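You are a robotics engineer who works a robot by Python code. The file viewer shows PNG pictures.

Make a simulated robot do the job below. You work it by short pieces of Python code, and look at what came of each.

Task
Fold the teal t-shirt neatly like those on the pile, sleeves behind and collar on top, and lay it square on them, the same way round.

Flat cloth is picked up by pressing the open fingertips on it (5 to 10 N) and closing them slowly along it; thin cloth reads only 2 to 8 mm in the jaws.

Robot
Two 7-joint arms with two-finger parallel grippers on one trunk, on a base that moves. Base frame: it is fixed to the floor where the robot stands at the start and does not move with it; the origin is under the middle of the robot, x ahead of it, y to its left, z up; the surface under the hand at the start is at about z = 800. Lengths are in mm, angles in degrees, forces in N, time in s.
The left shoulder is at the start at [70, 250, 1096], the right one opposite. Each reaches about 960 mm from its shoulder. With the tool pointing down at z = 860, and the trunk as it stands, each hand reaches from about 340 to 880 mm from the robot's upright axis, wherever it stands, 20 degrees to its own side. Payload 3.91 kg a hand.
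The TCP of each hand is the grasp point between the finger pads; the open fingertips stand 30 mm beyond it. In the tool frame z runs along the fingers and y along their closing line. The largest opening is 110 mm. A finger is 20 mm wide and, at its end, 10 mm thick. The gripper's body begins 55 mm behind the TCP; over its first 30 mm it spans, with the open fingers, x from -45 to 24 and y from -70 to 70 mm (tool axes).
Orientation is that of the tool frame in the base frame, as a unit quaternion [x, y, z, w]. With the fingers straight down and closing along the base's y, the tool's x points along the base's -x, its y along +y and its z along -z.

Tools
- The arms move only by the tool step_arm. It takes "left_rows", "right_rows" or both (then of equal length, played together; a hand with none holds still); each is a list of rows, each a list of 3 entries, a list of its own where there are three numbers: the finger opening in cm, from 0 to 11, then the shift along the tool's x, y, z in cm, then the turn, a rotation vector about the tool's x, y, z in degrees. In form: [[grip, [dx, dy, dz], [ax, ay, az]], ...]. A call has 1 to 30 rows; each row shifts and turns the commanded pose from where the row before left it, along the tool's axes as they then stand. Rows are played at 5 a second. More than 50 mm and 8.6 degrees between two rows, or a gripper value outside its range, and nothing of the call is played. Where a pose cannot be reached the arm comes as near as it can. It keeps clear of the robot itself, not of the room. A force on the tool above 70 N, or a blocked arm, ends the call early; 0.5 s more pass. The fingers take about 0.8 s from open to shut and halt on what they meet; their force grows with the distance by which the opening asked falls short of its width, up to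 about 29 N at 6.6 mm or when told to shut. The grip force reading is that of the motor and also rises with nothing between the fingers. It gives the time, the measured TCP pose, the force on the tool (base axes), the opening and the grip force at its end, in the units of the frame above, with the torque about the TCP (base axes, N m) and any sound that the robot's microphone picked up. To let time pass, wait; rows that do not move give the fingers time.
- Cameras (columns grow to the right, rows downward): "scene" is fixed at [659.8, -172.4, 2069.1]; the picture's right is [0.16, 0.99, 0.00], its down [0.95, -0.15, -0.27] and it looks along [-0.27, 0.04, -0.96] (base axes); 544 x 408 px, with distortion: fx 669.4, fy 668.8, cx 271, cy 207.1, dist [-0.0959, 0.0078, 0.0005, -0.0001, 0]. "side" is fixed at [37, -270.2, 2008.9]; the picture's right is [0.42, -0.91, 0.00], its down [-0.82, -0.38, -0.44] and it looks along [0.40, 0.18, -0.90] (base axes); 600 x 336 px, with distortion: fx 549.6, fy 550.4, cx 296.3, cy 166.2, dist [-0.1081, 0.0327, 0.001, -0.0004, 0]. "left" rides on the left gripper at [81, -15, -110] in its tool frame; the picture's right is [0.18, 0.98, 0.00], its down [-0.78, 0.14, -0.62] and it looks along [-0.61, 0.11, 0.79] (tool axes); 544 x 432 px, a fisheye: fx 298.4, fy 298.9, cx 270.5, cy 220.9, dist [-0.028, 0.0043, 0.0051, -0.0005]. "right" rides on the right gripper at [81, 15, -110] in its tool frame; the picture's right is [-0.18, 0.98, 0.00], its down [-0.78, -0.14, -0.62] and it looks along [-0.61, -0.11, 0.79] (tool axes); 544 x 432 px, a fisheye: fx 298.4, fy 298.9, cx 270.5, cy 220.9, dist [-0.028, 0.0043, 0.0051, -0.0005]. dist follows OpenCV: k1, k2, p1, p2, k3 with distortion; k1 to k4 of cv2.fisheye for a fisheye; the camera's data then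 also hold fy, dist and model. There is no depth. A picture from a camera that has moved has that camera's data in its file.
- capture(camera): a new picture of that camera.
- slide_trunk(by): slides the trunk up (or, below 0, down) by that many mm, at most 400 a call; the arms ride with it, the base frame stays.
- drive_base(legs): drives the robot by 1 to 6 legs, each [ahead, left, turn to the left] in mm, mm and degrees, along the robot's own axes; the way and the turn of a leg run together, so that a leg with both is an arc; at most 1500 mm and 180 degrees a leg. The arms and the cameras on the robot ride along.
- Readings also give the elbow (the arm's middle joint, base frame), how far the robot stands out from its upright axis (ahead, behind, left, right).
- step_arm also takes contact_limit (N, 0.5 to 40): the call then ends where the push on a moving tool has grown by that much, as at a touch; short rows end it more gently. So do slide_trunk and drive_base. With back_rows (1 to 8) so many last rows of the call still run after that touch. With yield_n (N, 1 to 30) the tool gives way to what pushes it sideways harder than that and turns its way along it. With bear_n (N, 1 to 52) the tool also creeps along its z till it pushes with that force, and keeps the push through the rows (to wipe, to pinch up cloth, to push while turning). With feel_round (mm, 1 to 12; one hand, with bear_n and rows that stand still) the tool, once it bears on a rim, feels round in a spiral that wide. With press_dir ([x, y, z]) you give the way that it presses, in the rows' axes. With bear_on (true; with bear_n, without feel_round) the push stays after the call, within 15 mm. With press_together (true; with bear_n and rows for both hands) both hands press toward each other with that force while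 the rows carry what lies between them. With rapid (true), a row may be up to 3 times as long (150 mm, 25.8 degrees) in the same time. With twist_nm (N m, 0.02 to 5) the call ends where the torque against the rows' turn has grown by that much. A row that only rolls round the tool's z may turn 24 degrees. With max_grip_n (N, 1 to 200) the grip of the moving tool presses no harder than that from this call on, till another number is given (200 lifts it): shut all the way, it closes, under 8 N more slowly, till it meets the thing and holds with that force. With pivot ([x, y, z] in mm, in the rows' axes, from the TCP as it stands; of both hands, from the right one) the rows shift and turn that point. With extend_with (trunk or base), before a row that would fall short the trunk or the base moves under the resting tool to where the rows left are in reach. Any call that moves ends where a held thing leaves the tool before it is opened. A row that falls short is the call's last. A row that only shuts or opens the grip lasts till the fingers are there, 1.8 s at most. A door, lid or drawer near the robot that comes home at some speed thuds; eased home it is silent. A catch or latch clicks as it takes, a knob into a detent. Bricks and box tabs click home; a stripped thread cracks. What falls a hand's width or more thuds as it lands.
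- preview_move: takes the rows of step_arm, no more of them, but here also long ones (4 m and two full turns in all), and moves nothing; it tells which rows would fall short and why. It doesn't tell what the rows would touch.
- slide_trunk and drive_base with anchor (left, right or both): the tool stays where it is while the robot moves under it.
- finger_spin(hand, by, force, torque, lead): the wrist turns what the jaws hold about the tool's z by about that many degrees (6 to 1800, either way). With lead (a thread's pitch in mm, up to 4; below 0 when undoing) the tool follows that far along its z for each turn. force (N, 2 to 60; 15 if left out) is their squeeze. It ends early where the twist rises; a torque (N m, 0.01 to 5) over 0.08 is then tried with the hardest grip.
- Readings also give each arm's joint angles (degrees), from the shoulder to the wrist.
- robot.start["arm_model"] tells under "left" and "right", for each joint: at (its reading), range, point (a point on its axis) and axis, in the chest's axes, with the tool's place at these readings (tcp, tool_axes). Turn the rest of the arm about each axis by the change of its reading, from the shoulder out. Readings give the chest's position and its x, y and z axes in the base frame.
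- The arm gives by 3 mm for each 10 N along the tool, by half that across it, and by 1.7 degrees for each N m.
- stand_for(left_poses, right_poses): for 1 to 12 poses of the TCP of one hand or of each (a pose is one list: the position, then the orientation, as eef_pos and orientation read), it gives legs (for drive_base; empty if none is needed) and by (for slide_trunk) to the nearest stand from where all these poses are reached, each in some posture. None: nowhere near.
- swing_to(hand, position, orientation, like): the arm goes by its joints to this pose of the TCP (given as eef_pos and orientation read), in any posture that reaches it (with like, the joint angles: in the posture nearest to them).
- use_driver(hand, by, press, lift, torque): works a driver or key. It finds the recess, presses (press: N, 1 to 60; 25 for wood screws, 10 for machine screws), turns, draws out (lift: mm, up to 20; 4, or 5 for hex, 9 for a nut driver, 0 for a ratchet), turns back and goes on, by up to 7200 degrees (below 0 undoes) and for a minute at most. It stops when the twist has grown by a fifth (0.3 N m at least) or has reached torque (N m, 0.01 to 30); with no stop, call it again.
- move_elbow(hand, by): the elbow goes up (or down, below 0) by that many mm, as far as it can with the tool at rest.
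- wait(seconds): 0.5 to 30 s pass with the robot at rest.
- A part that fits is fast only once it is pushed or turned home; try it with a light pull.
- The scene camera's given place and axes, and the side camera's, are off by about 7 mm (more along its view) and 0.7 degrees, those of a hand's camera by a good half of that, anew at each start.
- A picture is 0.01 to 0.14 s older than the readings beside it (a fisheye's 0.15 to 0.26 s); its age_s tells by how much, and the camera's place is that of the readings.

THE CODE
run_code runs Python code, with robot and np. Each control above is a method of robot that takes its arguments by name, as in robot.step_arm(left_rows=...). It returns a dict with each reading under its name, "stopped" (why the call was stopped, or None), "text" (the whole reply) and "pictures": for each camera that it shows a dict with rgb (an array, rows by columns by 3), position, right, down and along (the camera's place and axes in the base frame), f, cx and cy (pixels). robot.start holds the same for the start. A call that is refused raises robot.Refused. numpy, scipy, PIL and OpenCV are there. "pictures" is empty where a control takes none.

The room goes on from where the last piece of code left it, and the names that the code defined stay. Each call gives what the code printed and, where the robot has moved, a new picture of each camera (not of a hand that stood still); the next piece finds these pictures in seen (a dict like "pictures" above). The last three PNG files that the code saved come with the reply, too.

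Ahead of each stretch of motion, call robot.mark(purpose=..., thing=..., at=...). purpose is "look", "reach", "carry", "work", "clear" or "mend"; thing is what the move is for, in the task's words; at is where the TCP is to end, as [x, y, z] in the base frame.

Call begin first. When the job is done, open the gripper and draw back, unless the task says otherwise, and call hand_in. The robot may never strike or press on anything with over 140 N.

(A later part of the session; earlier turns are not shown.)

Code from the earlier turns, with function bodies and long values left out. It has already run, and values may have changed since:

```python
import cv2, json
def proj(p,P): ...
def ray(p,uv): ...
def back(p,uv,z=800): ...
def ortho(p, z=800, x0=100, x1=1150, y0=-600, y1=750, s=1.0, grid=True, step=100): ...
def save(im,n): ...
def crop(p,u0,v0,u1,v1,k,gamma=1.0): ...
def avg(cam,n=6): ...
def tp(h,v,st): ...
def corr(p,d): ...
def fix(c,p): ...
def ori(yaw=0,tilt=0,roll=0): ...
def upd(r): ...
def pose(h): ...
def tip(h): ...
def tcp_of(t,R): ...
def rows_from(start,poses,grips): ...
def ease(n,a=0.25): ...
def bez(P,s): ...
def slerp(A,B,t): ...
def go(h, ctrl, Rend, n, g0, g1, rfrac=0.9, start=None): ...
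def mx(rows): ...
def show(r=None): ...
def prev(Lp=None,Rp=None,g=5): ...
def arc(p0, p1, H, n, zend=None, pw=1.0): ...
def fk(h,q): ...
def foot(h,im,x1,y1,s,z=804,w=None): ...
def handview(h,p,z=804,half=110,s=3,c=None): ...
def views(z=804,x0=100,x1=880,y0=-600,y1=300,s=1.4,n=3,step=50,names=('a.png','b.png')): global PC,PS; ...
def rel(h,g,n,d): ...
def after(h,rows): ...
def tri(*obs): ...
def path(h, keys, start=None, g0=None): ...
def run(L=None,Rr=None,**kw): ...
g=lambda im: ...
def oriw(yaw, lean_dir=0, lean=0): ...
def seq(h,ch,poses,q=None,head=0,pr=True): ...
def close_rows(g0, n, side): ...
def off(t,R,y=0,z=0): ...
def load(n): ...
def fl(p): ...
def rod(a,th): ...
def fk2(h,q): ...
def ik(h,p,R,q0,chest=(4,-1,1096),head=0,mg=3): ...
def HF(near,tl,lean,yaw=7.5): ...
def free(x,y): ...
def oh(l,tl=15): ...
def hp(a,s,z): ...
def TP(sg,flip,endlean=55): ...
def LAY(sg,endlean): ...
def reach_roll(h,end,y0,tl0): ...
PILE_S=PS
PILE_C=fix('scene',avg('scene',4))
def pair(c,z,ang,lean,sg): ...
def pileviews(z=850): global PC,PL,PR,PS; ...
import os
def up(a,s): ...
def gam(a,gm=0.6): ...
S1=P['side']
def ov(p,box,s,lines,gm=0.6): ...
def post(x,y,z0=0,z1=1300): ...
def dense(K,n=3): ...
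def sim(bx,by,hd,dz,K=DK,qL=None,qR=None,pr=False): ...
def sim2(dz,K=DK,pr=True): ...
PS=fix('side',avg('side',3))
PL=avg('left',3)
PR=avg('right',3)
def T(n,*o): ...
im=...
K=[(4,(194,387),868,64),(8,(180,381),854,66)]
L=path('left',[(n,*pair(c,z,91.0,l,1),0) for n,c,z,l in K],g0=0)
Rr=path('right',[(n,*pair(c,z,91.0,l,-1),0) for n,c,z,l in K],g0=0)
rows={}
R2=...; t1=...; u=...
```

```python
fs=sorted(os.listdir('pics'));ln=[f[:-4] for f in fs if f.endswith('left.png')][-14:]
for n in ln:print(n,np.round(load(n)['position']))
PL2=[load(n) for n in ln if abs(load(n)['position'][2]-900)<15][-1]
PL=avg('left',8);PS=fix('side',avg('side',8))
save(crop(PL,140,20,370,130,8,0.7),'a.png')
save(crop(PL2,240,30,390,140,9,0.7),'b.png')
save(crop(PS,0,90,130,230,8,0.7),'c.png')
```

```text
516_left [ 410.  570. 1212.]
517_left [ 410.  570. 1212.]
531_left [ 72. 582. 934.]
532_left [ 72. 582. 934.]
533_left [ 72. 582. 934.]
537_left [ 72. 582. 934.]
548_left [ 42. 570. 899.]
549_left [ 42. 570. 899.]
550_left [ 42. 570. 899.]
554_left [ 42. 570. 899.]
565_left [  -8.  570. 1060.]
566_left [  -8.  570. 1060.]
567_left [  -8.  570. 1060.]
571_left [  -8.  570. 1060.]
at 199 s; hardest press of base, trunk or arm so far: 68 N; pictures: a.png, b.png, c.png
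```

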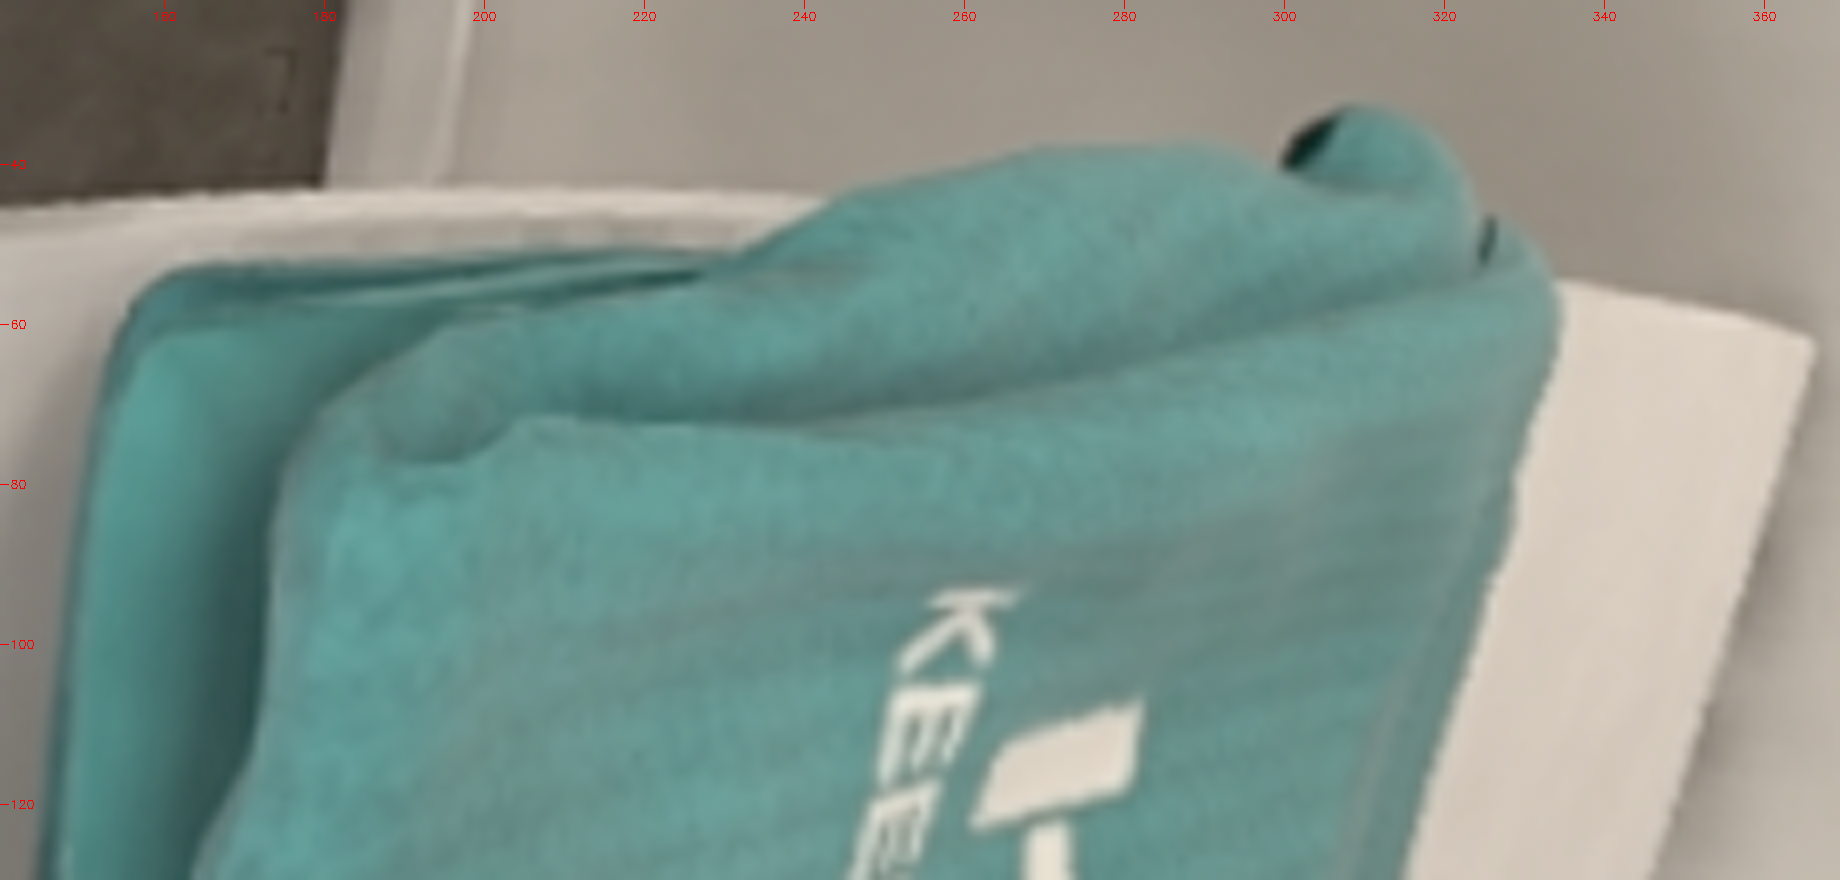

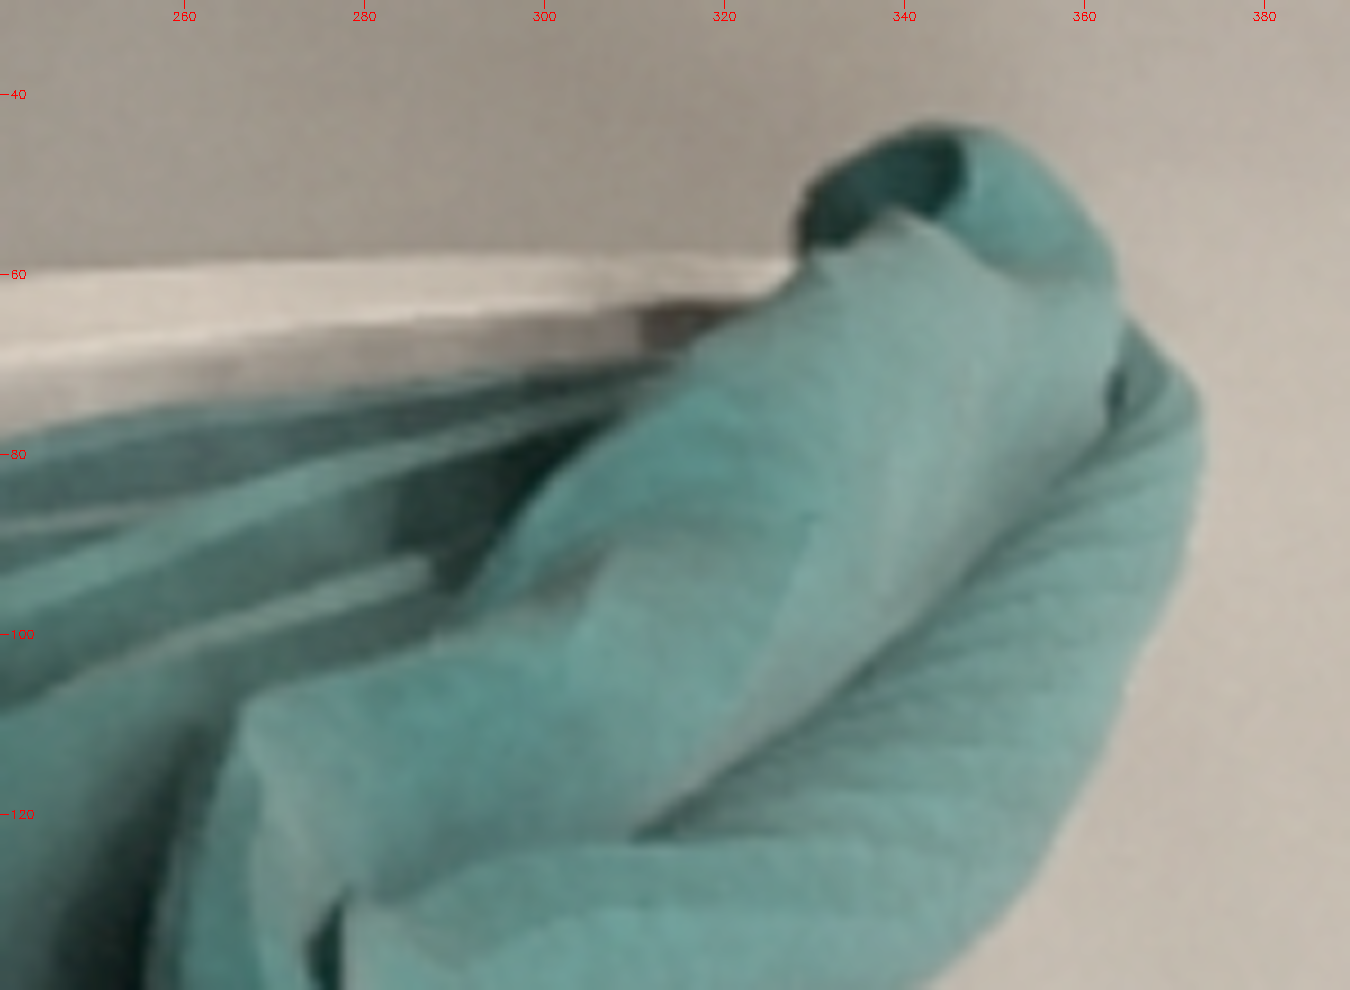

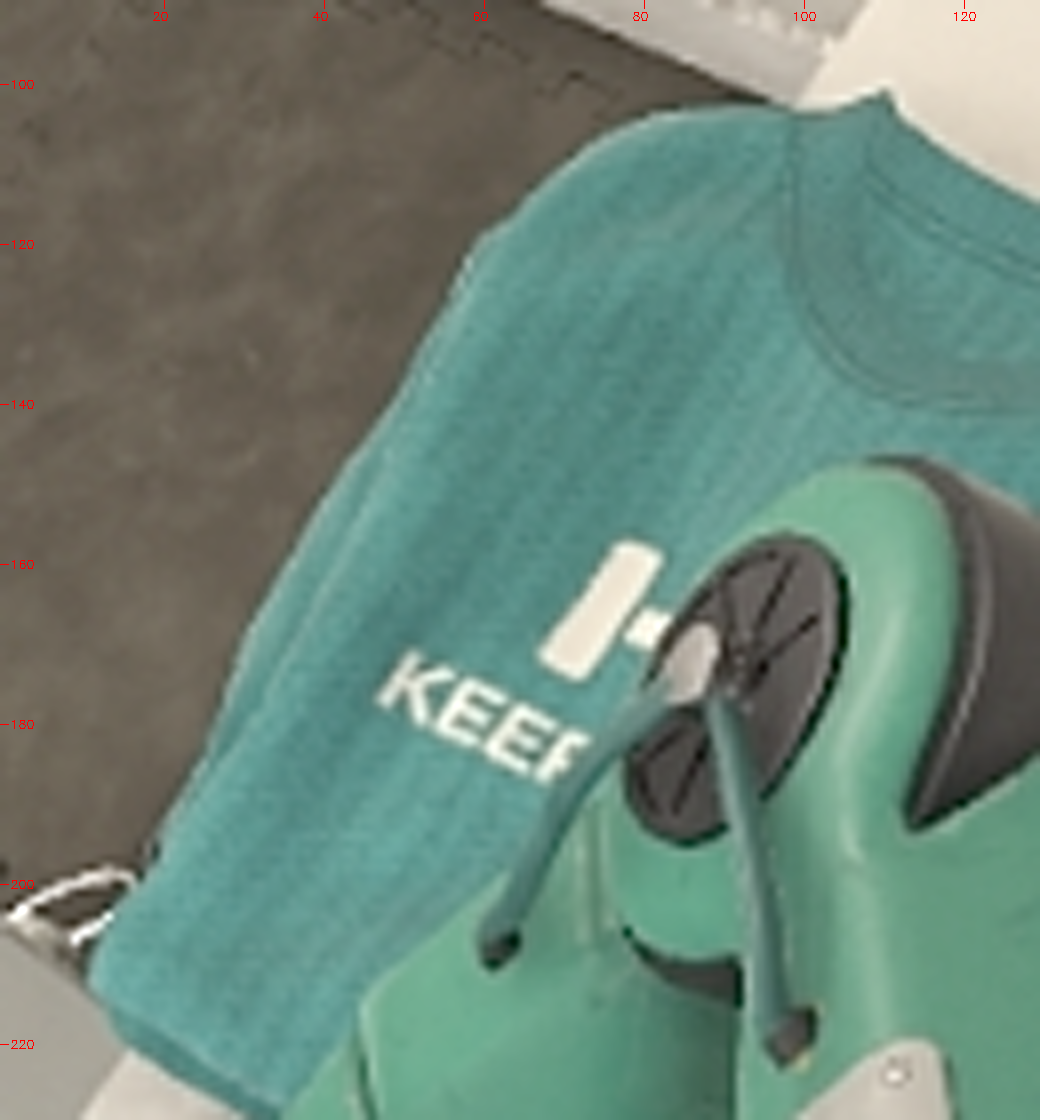

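```python
T('loop top',(PL,(307.5,33)),(PL2,(345,44)))
T('loop low',(PL,(300,40)),(PL2,(328,53)))
T('slit',(PL,(325.5,49)),(PL2,(363.5,73)))
T('top corner',(PL,(334,57)),(PL2,(373,76)))
T('tube mid',(PL,(285,37.5)),(PL2,(338,53)))
T('tube low',(PL,(245,43)),(PL2,(300,82)))
T('K',(PL,(266,94)),(PS,(51,171)))
T('bell L far out',(PL,(282,107)),(PS,(77,157)))
T('bell L near out',(PL,(266,113)),(PS,(66.5,171)))
T('collar L',(PL,(329,84)),(PS,(110,101)))
T('near L',(PL,(180,71)),(PS,(11,212)))
T('pile near L',(PL,(160,62)),(PL2,(215,110)))
PR=avg('right',4);PC=fix('scene',avg('scene',4))
T('near R',(PR,(187,160)),(PC,(432.5,104)))
T('shoulder R',(PS,(181,142)),(PC,(467,264)))
T('collar R',(PS,(163.5,119.5)),(PC,(514,280)))
# pile outline in the same corrected frames
print(np.round(back(PILE_S,np.array([(85,109),(112,109),(162,127.5),(175,146),(15,216)]),835)))
print(np.round(back(PILE_C,np.array([(433,111),(470,262)]),835)))
save(np.hstack([g(ortho(p,z,100,600,200,600,1.7,step=50)) for p,z in((PL,845),(PR,850))]),'a.png')
save(np.hstack([g(ortho(p,835,100,600,200,600,1.7,step=50)) for p in(fix('side',S1),PILE_C)]),'b.png')
```

```text
loop top [402. 575. 838.] 0.5
loop low [422. 560. 817.] 2.1
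slit [412. 552. 867.] 5.8
top corner [427. 547. 878.] 1.6
tube mid [332. 563. 846.] 0.4
tube low [262. 542. 837.] 7.0
K [290. 489. 862.] 0.9
bell L far out [351. 461. 851.] 2.2
bell L near out [308. 459. 855.] 1.5
collar L [526. 486. 838.] 4.2
near L [164. 522. 850.] 0.6
pile near L [157. 529. 829.] 0.6
near R [161. 249. 857.] 0.8
shoulder R [487. 240. 860.] 3.4
collar R [531. 324. 843.] 0.1
[[477. 530. 835.]
 [506. 465. 835.]
 [513. 319. 835.]
 [481. 263. 835.]
 [162. 516. 835.]]
[[167. 254. 835.]
 [482. 252. 835.]]
at 199 s; hardest press of base, trunk or arm so far: 68 N; pictures: a.png, b.png
```

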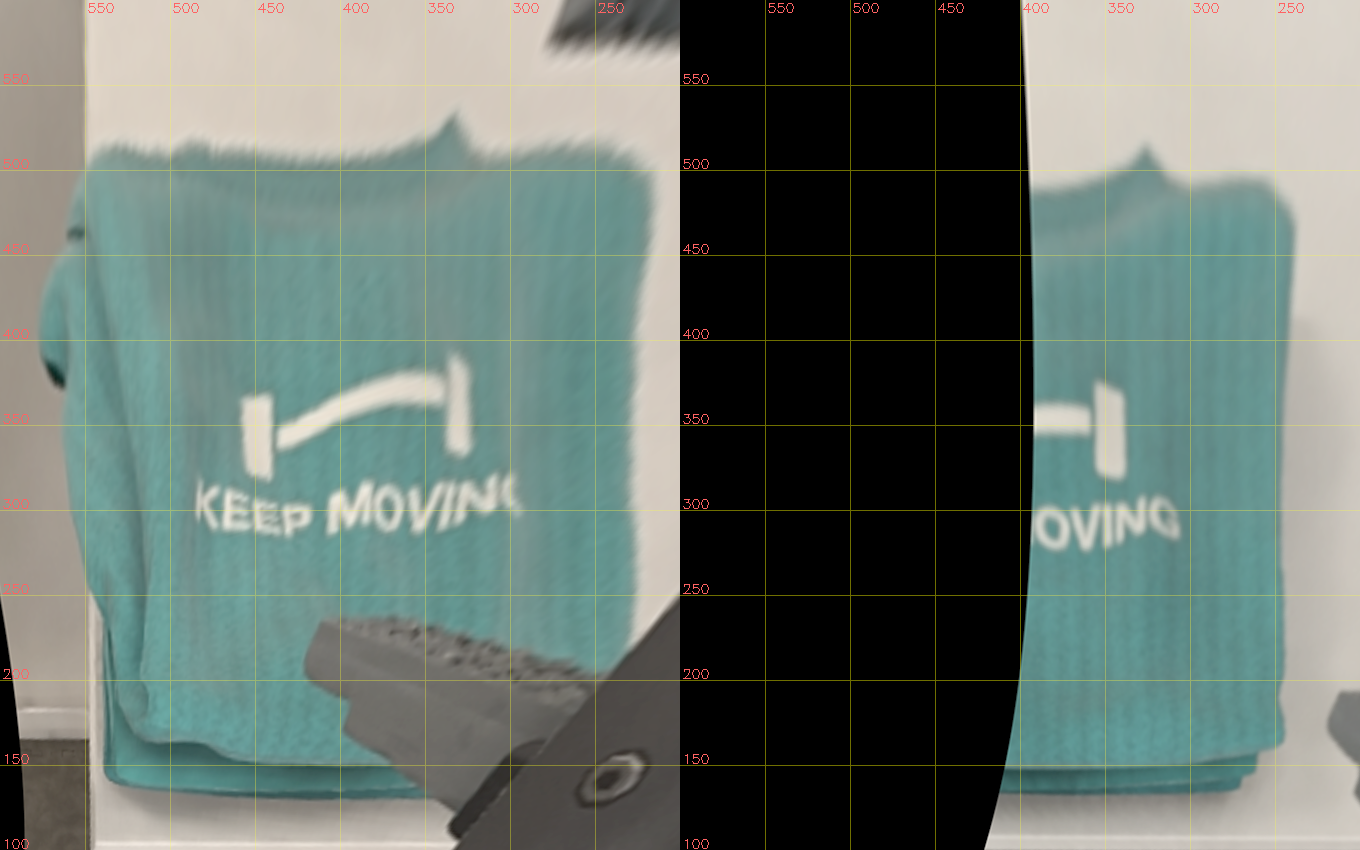

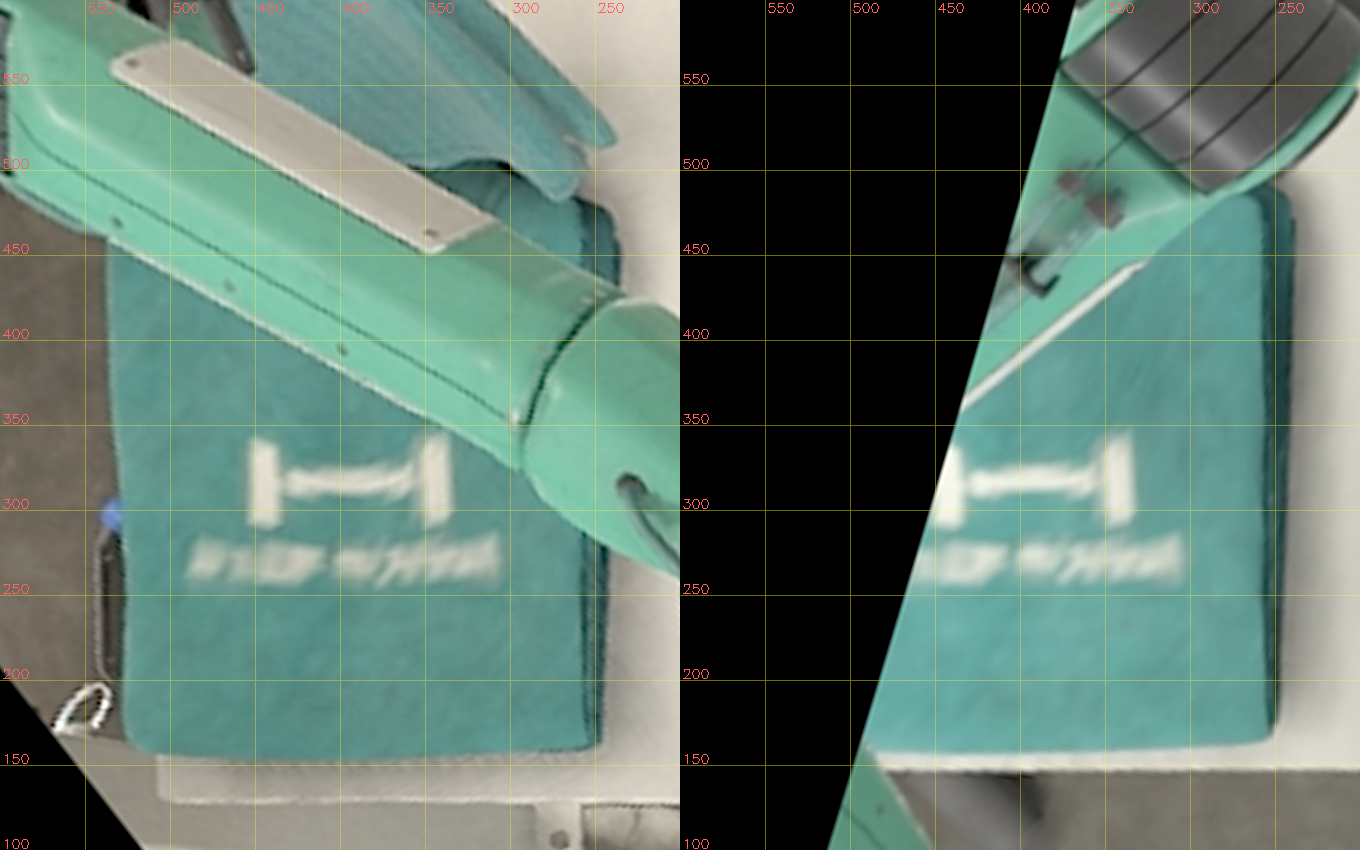

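```python
A0=avg('left',4);r=robot.wait(seconds=3);show(r);A1=avg('left',4)
d=np.abs(cv2.GaussianBlur(A0['rgb'].astype(float),(0,0),1)-cv2.GaussianBlur(A1['rgb'].astype(float),(0,0),1)).mean(2) if 'cv2' in globals() else np.abs(A0['rgb'].astype(float)-A1['rgb']).mean(2)
print('change over the shirt',d[25:260,140:340].mean(),d[25:260,140:340].max())
sn=[f[:-4] for f in sorted(os.listdir('pics')) if f.endswith('side.png')]
pick=[n for n in sn if int(n[:3]) in range(150,440)][::25][:4];print(pick)
now=avg('side',4)
save(np.hstack([crop(load(n),0,180,130,320,3,0.6) for n in pick]+[crop(S1,0,180,130,320,3,0.6)]),'a.png')
save(np.hstack([crop(load(pick[1]),0,80,210,320,4,0.7),crop(now,0,80,210,320,4,0.7)]),'b.png')
```

```text
stopped: None t 202.2
left tip [115.8 491.3 990.9] z [ 81.6   1.4 -57.8] F [0.3, 0.4, 0.3] w 49.0 gf 0.1 
   q [33.1, 62.6, -68.1, 116.1, 11.0, -29.5, -35.9] elb [-397.0, 610.0, 1230.0]
right tip [120.3 270.2 986.6] z [ 82.2   1.9 -57. ] F [0.4, -1.3, 2.3] w 48.4 gf 0.0 
   q [77.0, -10.7, -124.8, 100.2, -137.7, 110.5, 61.2] elb [208.1, 85.8, 1295.1]
base [-258.5, -2.1, 29.9] chest [-256.1, 4.6, 1393.8]
change over the shirt 3.9711839109468947 27.991119244668425
['166_side', '234_side', '308_side', '375_side']
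at 202 s; hardest press of base, trunk or arm so far: 68 N; pictures: scene, side, a.png, b.png
```

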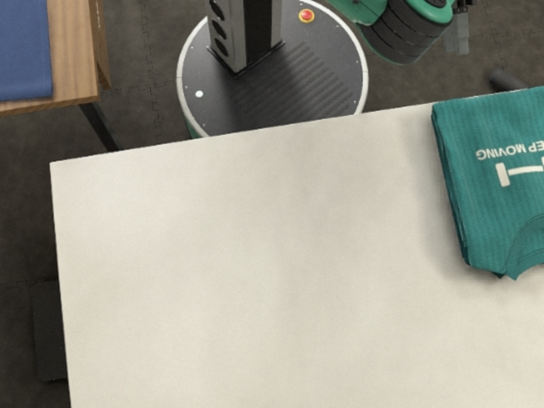

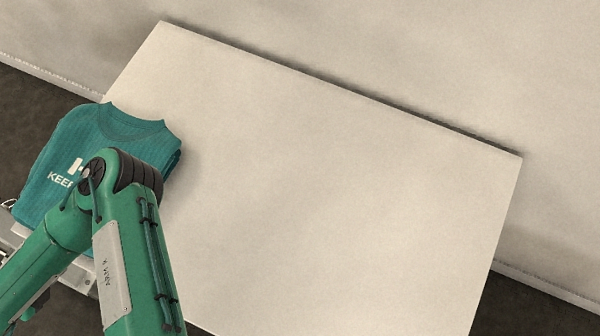

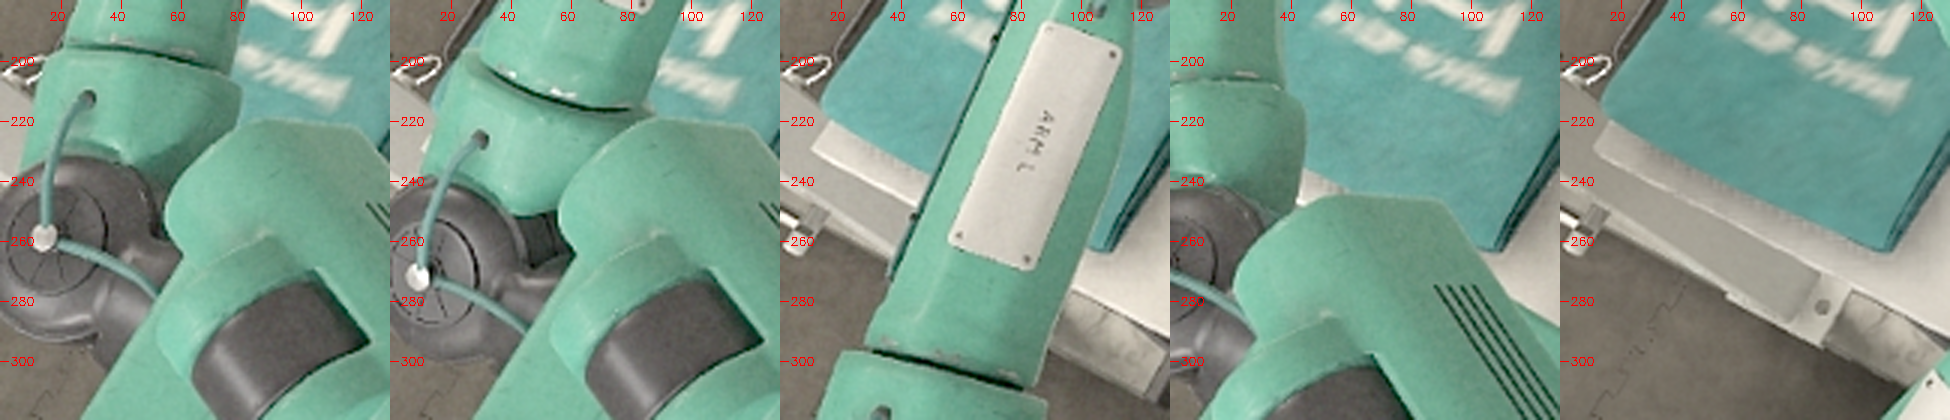

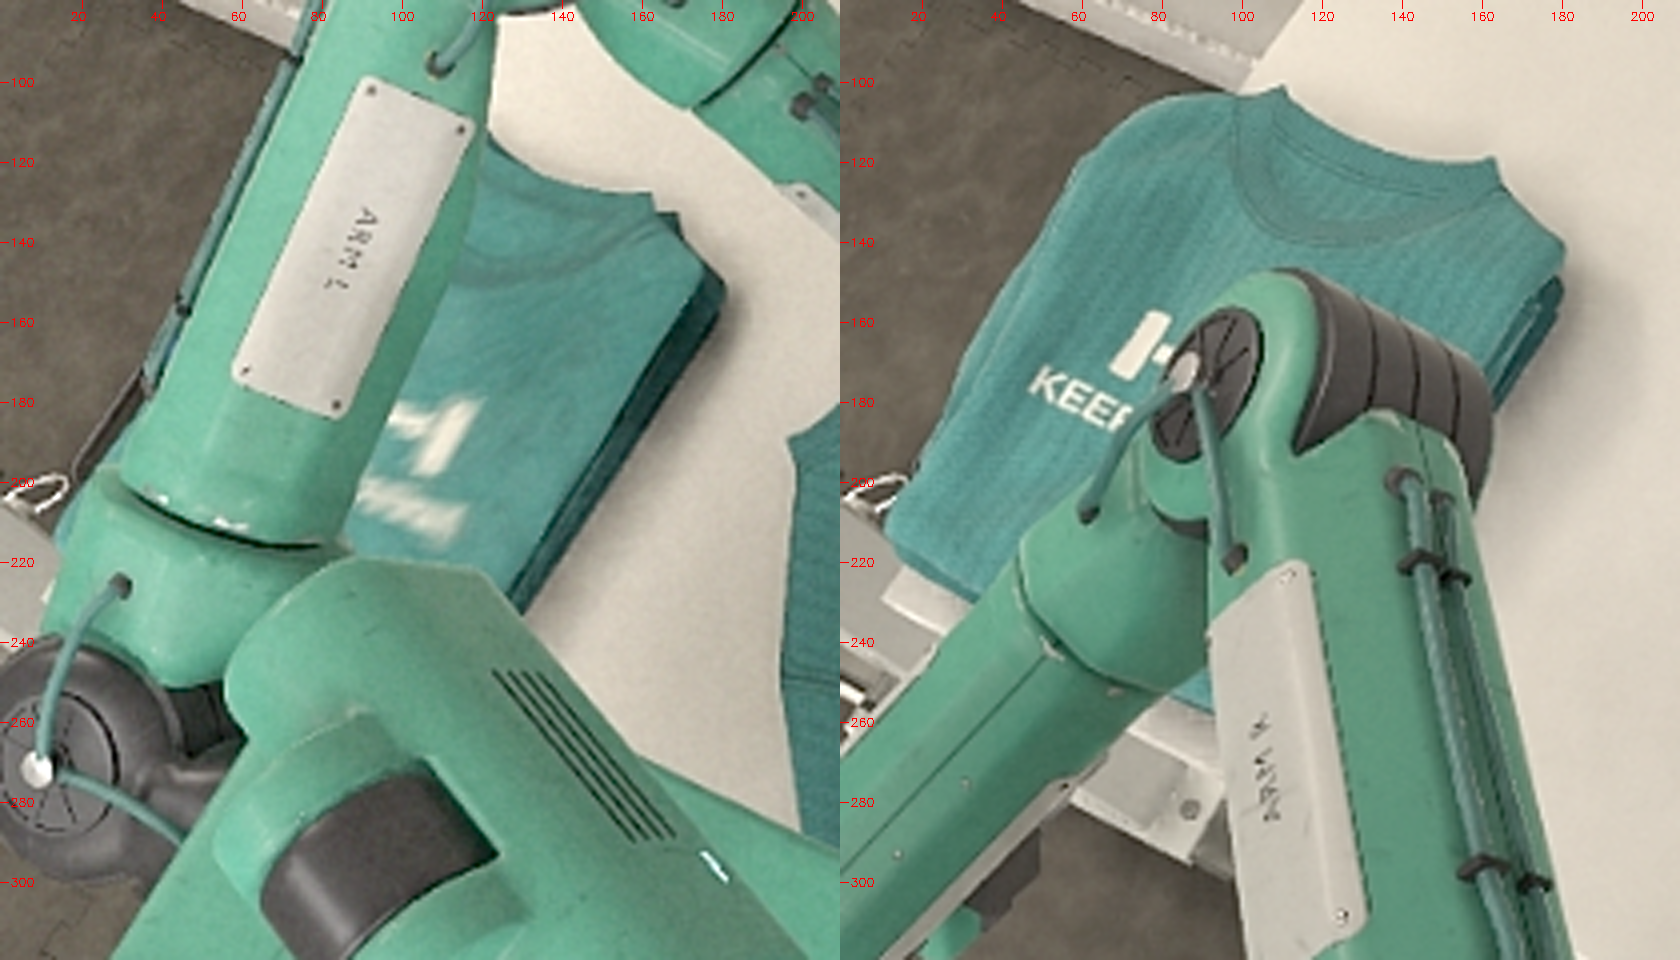

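```python
import cv2
a=A0['rgb'].astype(np.float32);b_=A1['rgb'].astype(np.float32);print(a.mean((0,1)),b_.mean((0,1)))
for nm,(x0,y0,x1,y1) in dict(loop=(285,22,345,70),tube=(225,28,290,60),print_=(235,90,290,190),table=(95,35,150,90)).items():
    sh,_=cv2.phaseCorrelate(a[y0:y1,x0:x1,0].copy(),b_[y0:y1,x0:x1,0].copy(),cv2.createHanningWindow((x1-x0,y1-y0),cv2.CV_32F));print(nm,np.round(sh,2))
save(np.vstack([crop(A0,140,20,370,110,6,0.7),crop(A1,140,20,370,110,6,0.7)]),'a.png')
```

```text
[ 99.2 105.6  94.6] [ 95.8 102.   91.3]
loop [0.5 0.6]
tube [0.3 0.3]
print_ [0.2 0.6]
table [-0.1  0.1]
at 202 s; hardest press of base, trunk or arm so far: 68 N; pictures: a.png
```

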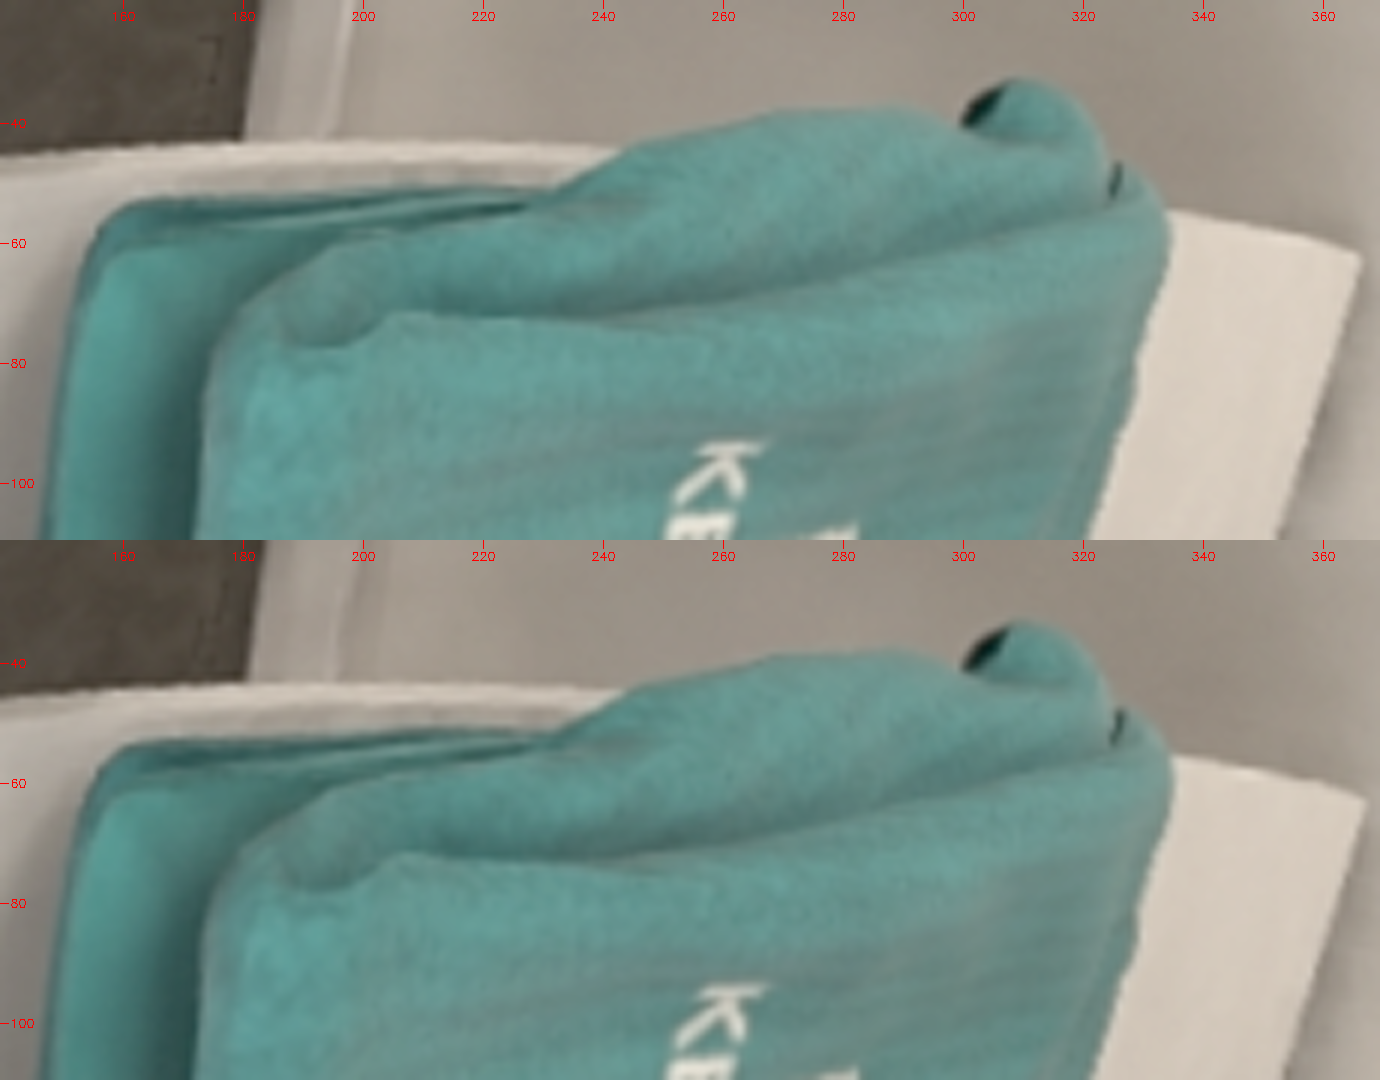

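Request:
hand_in()

```text
Handed in.
```

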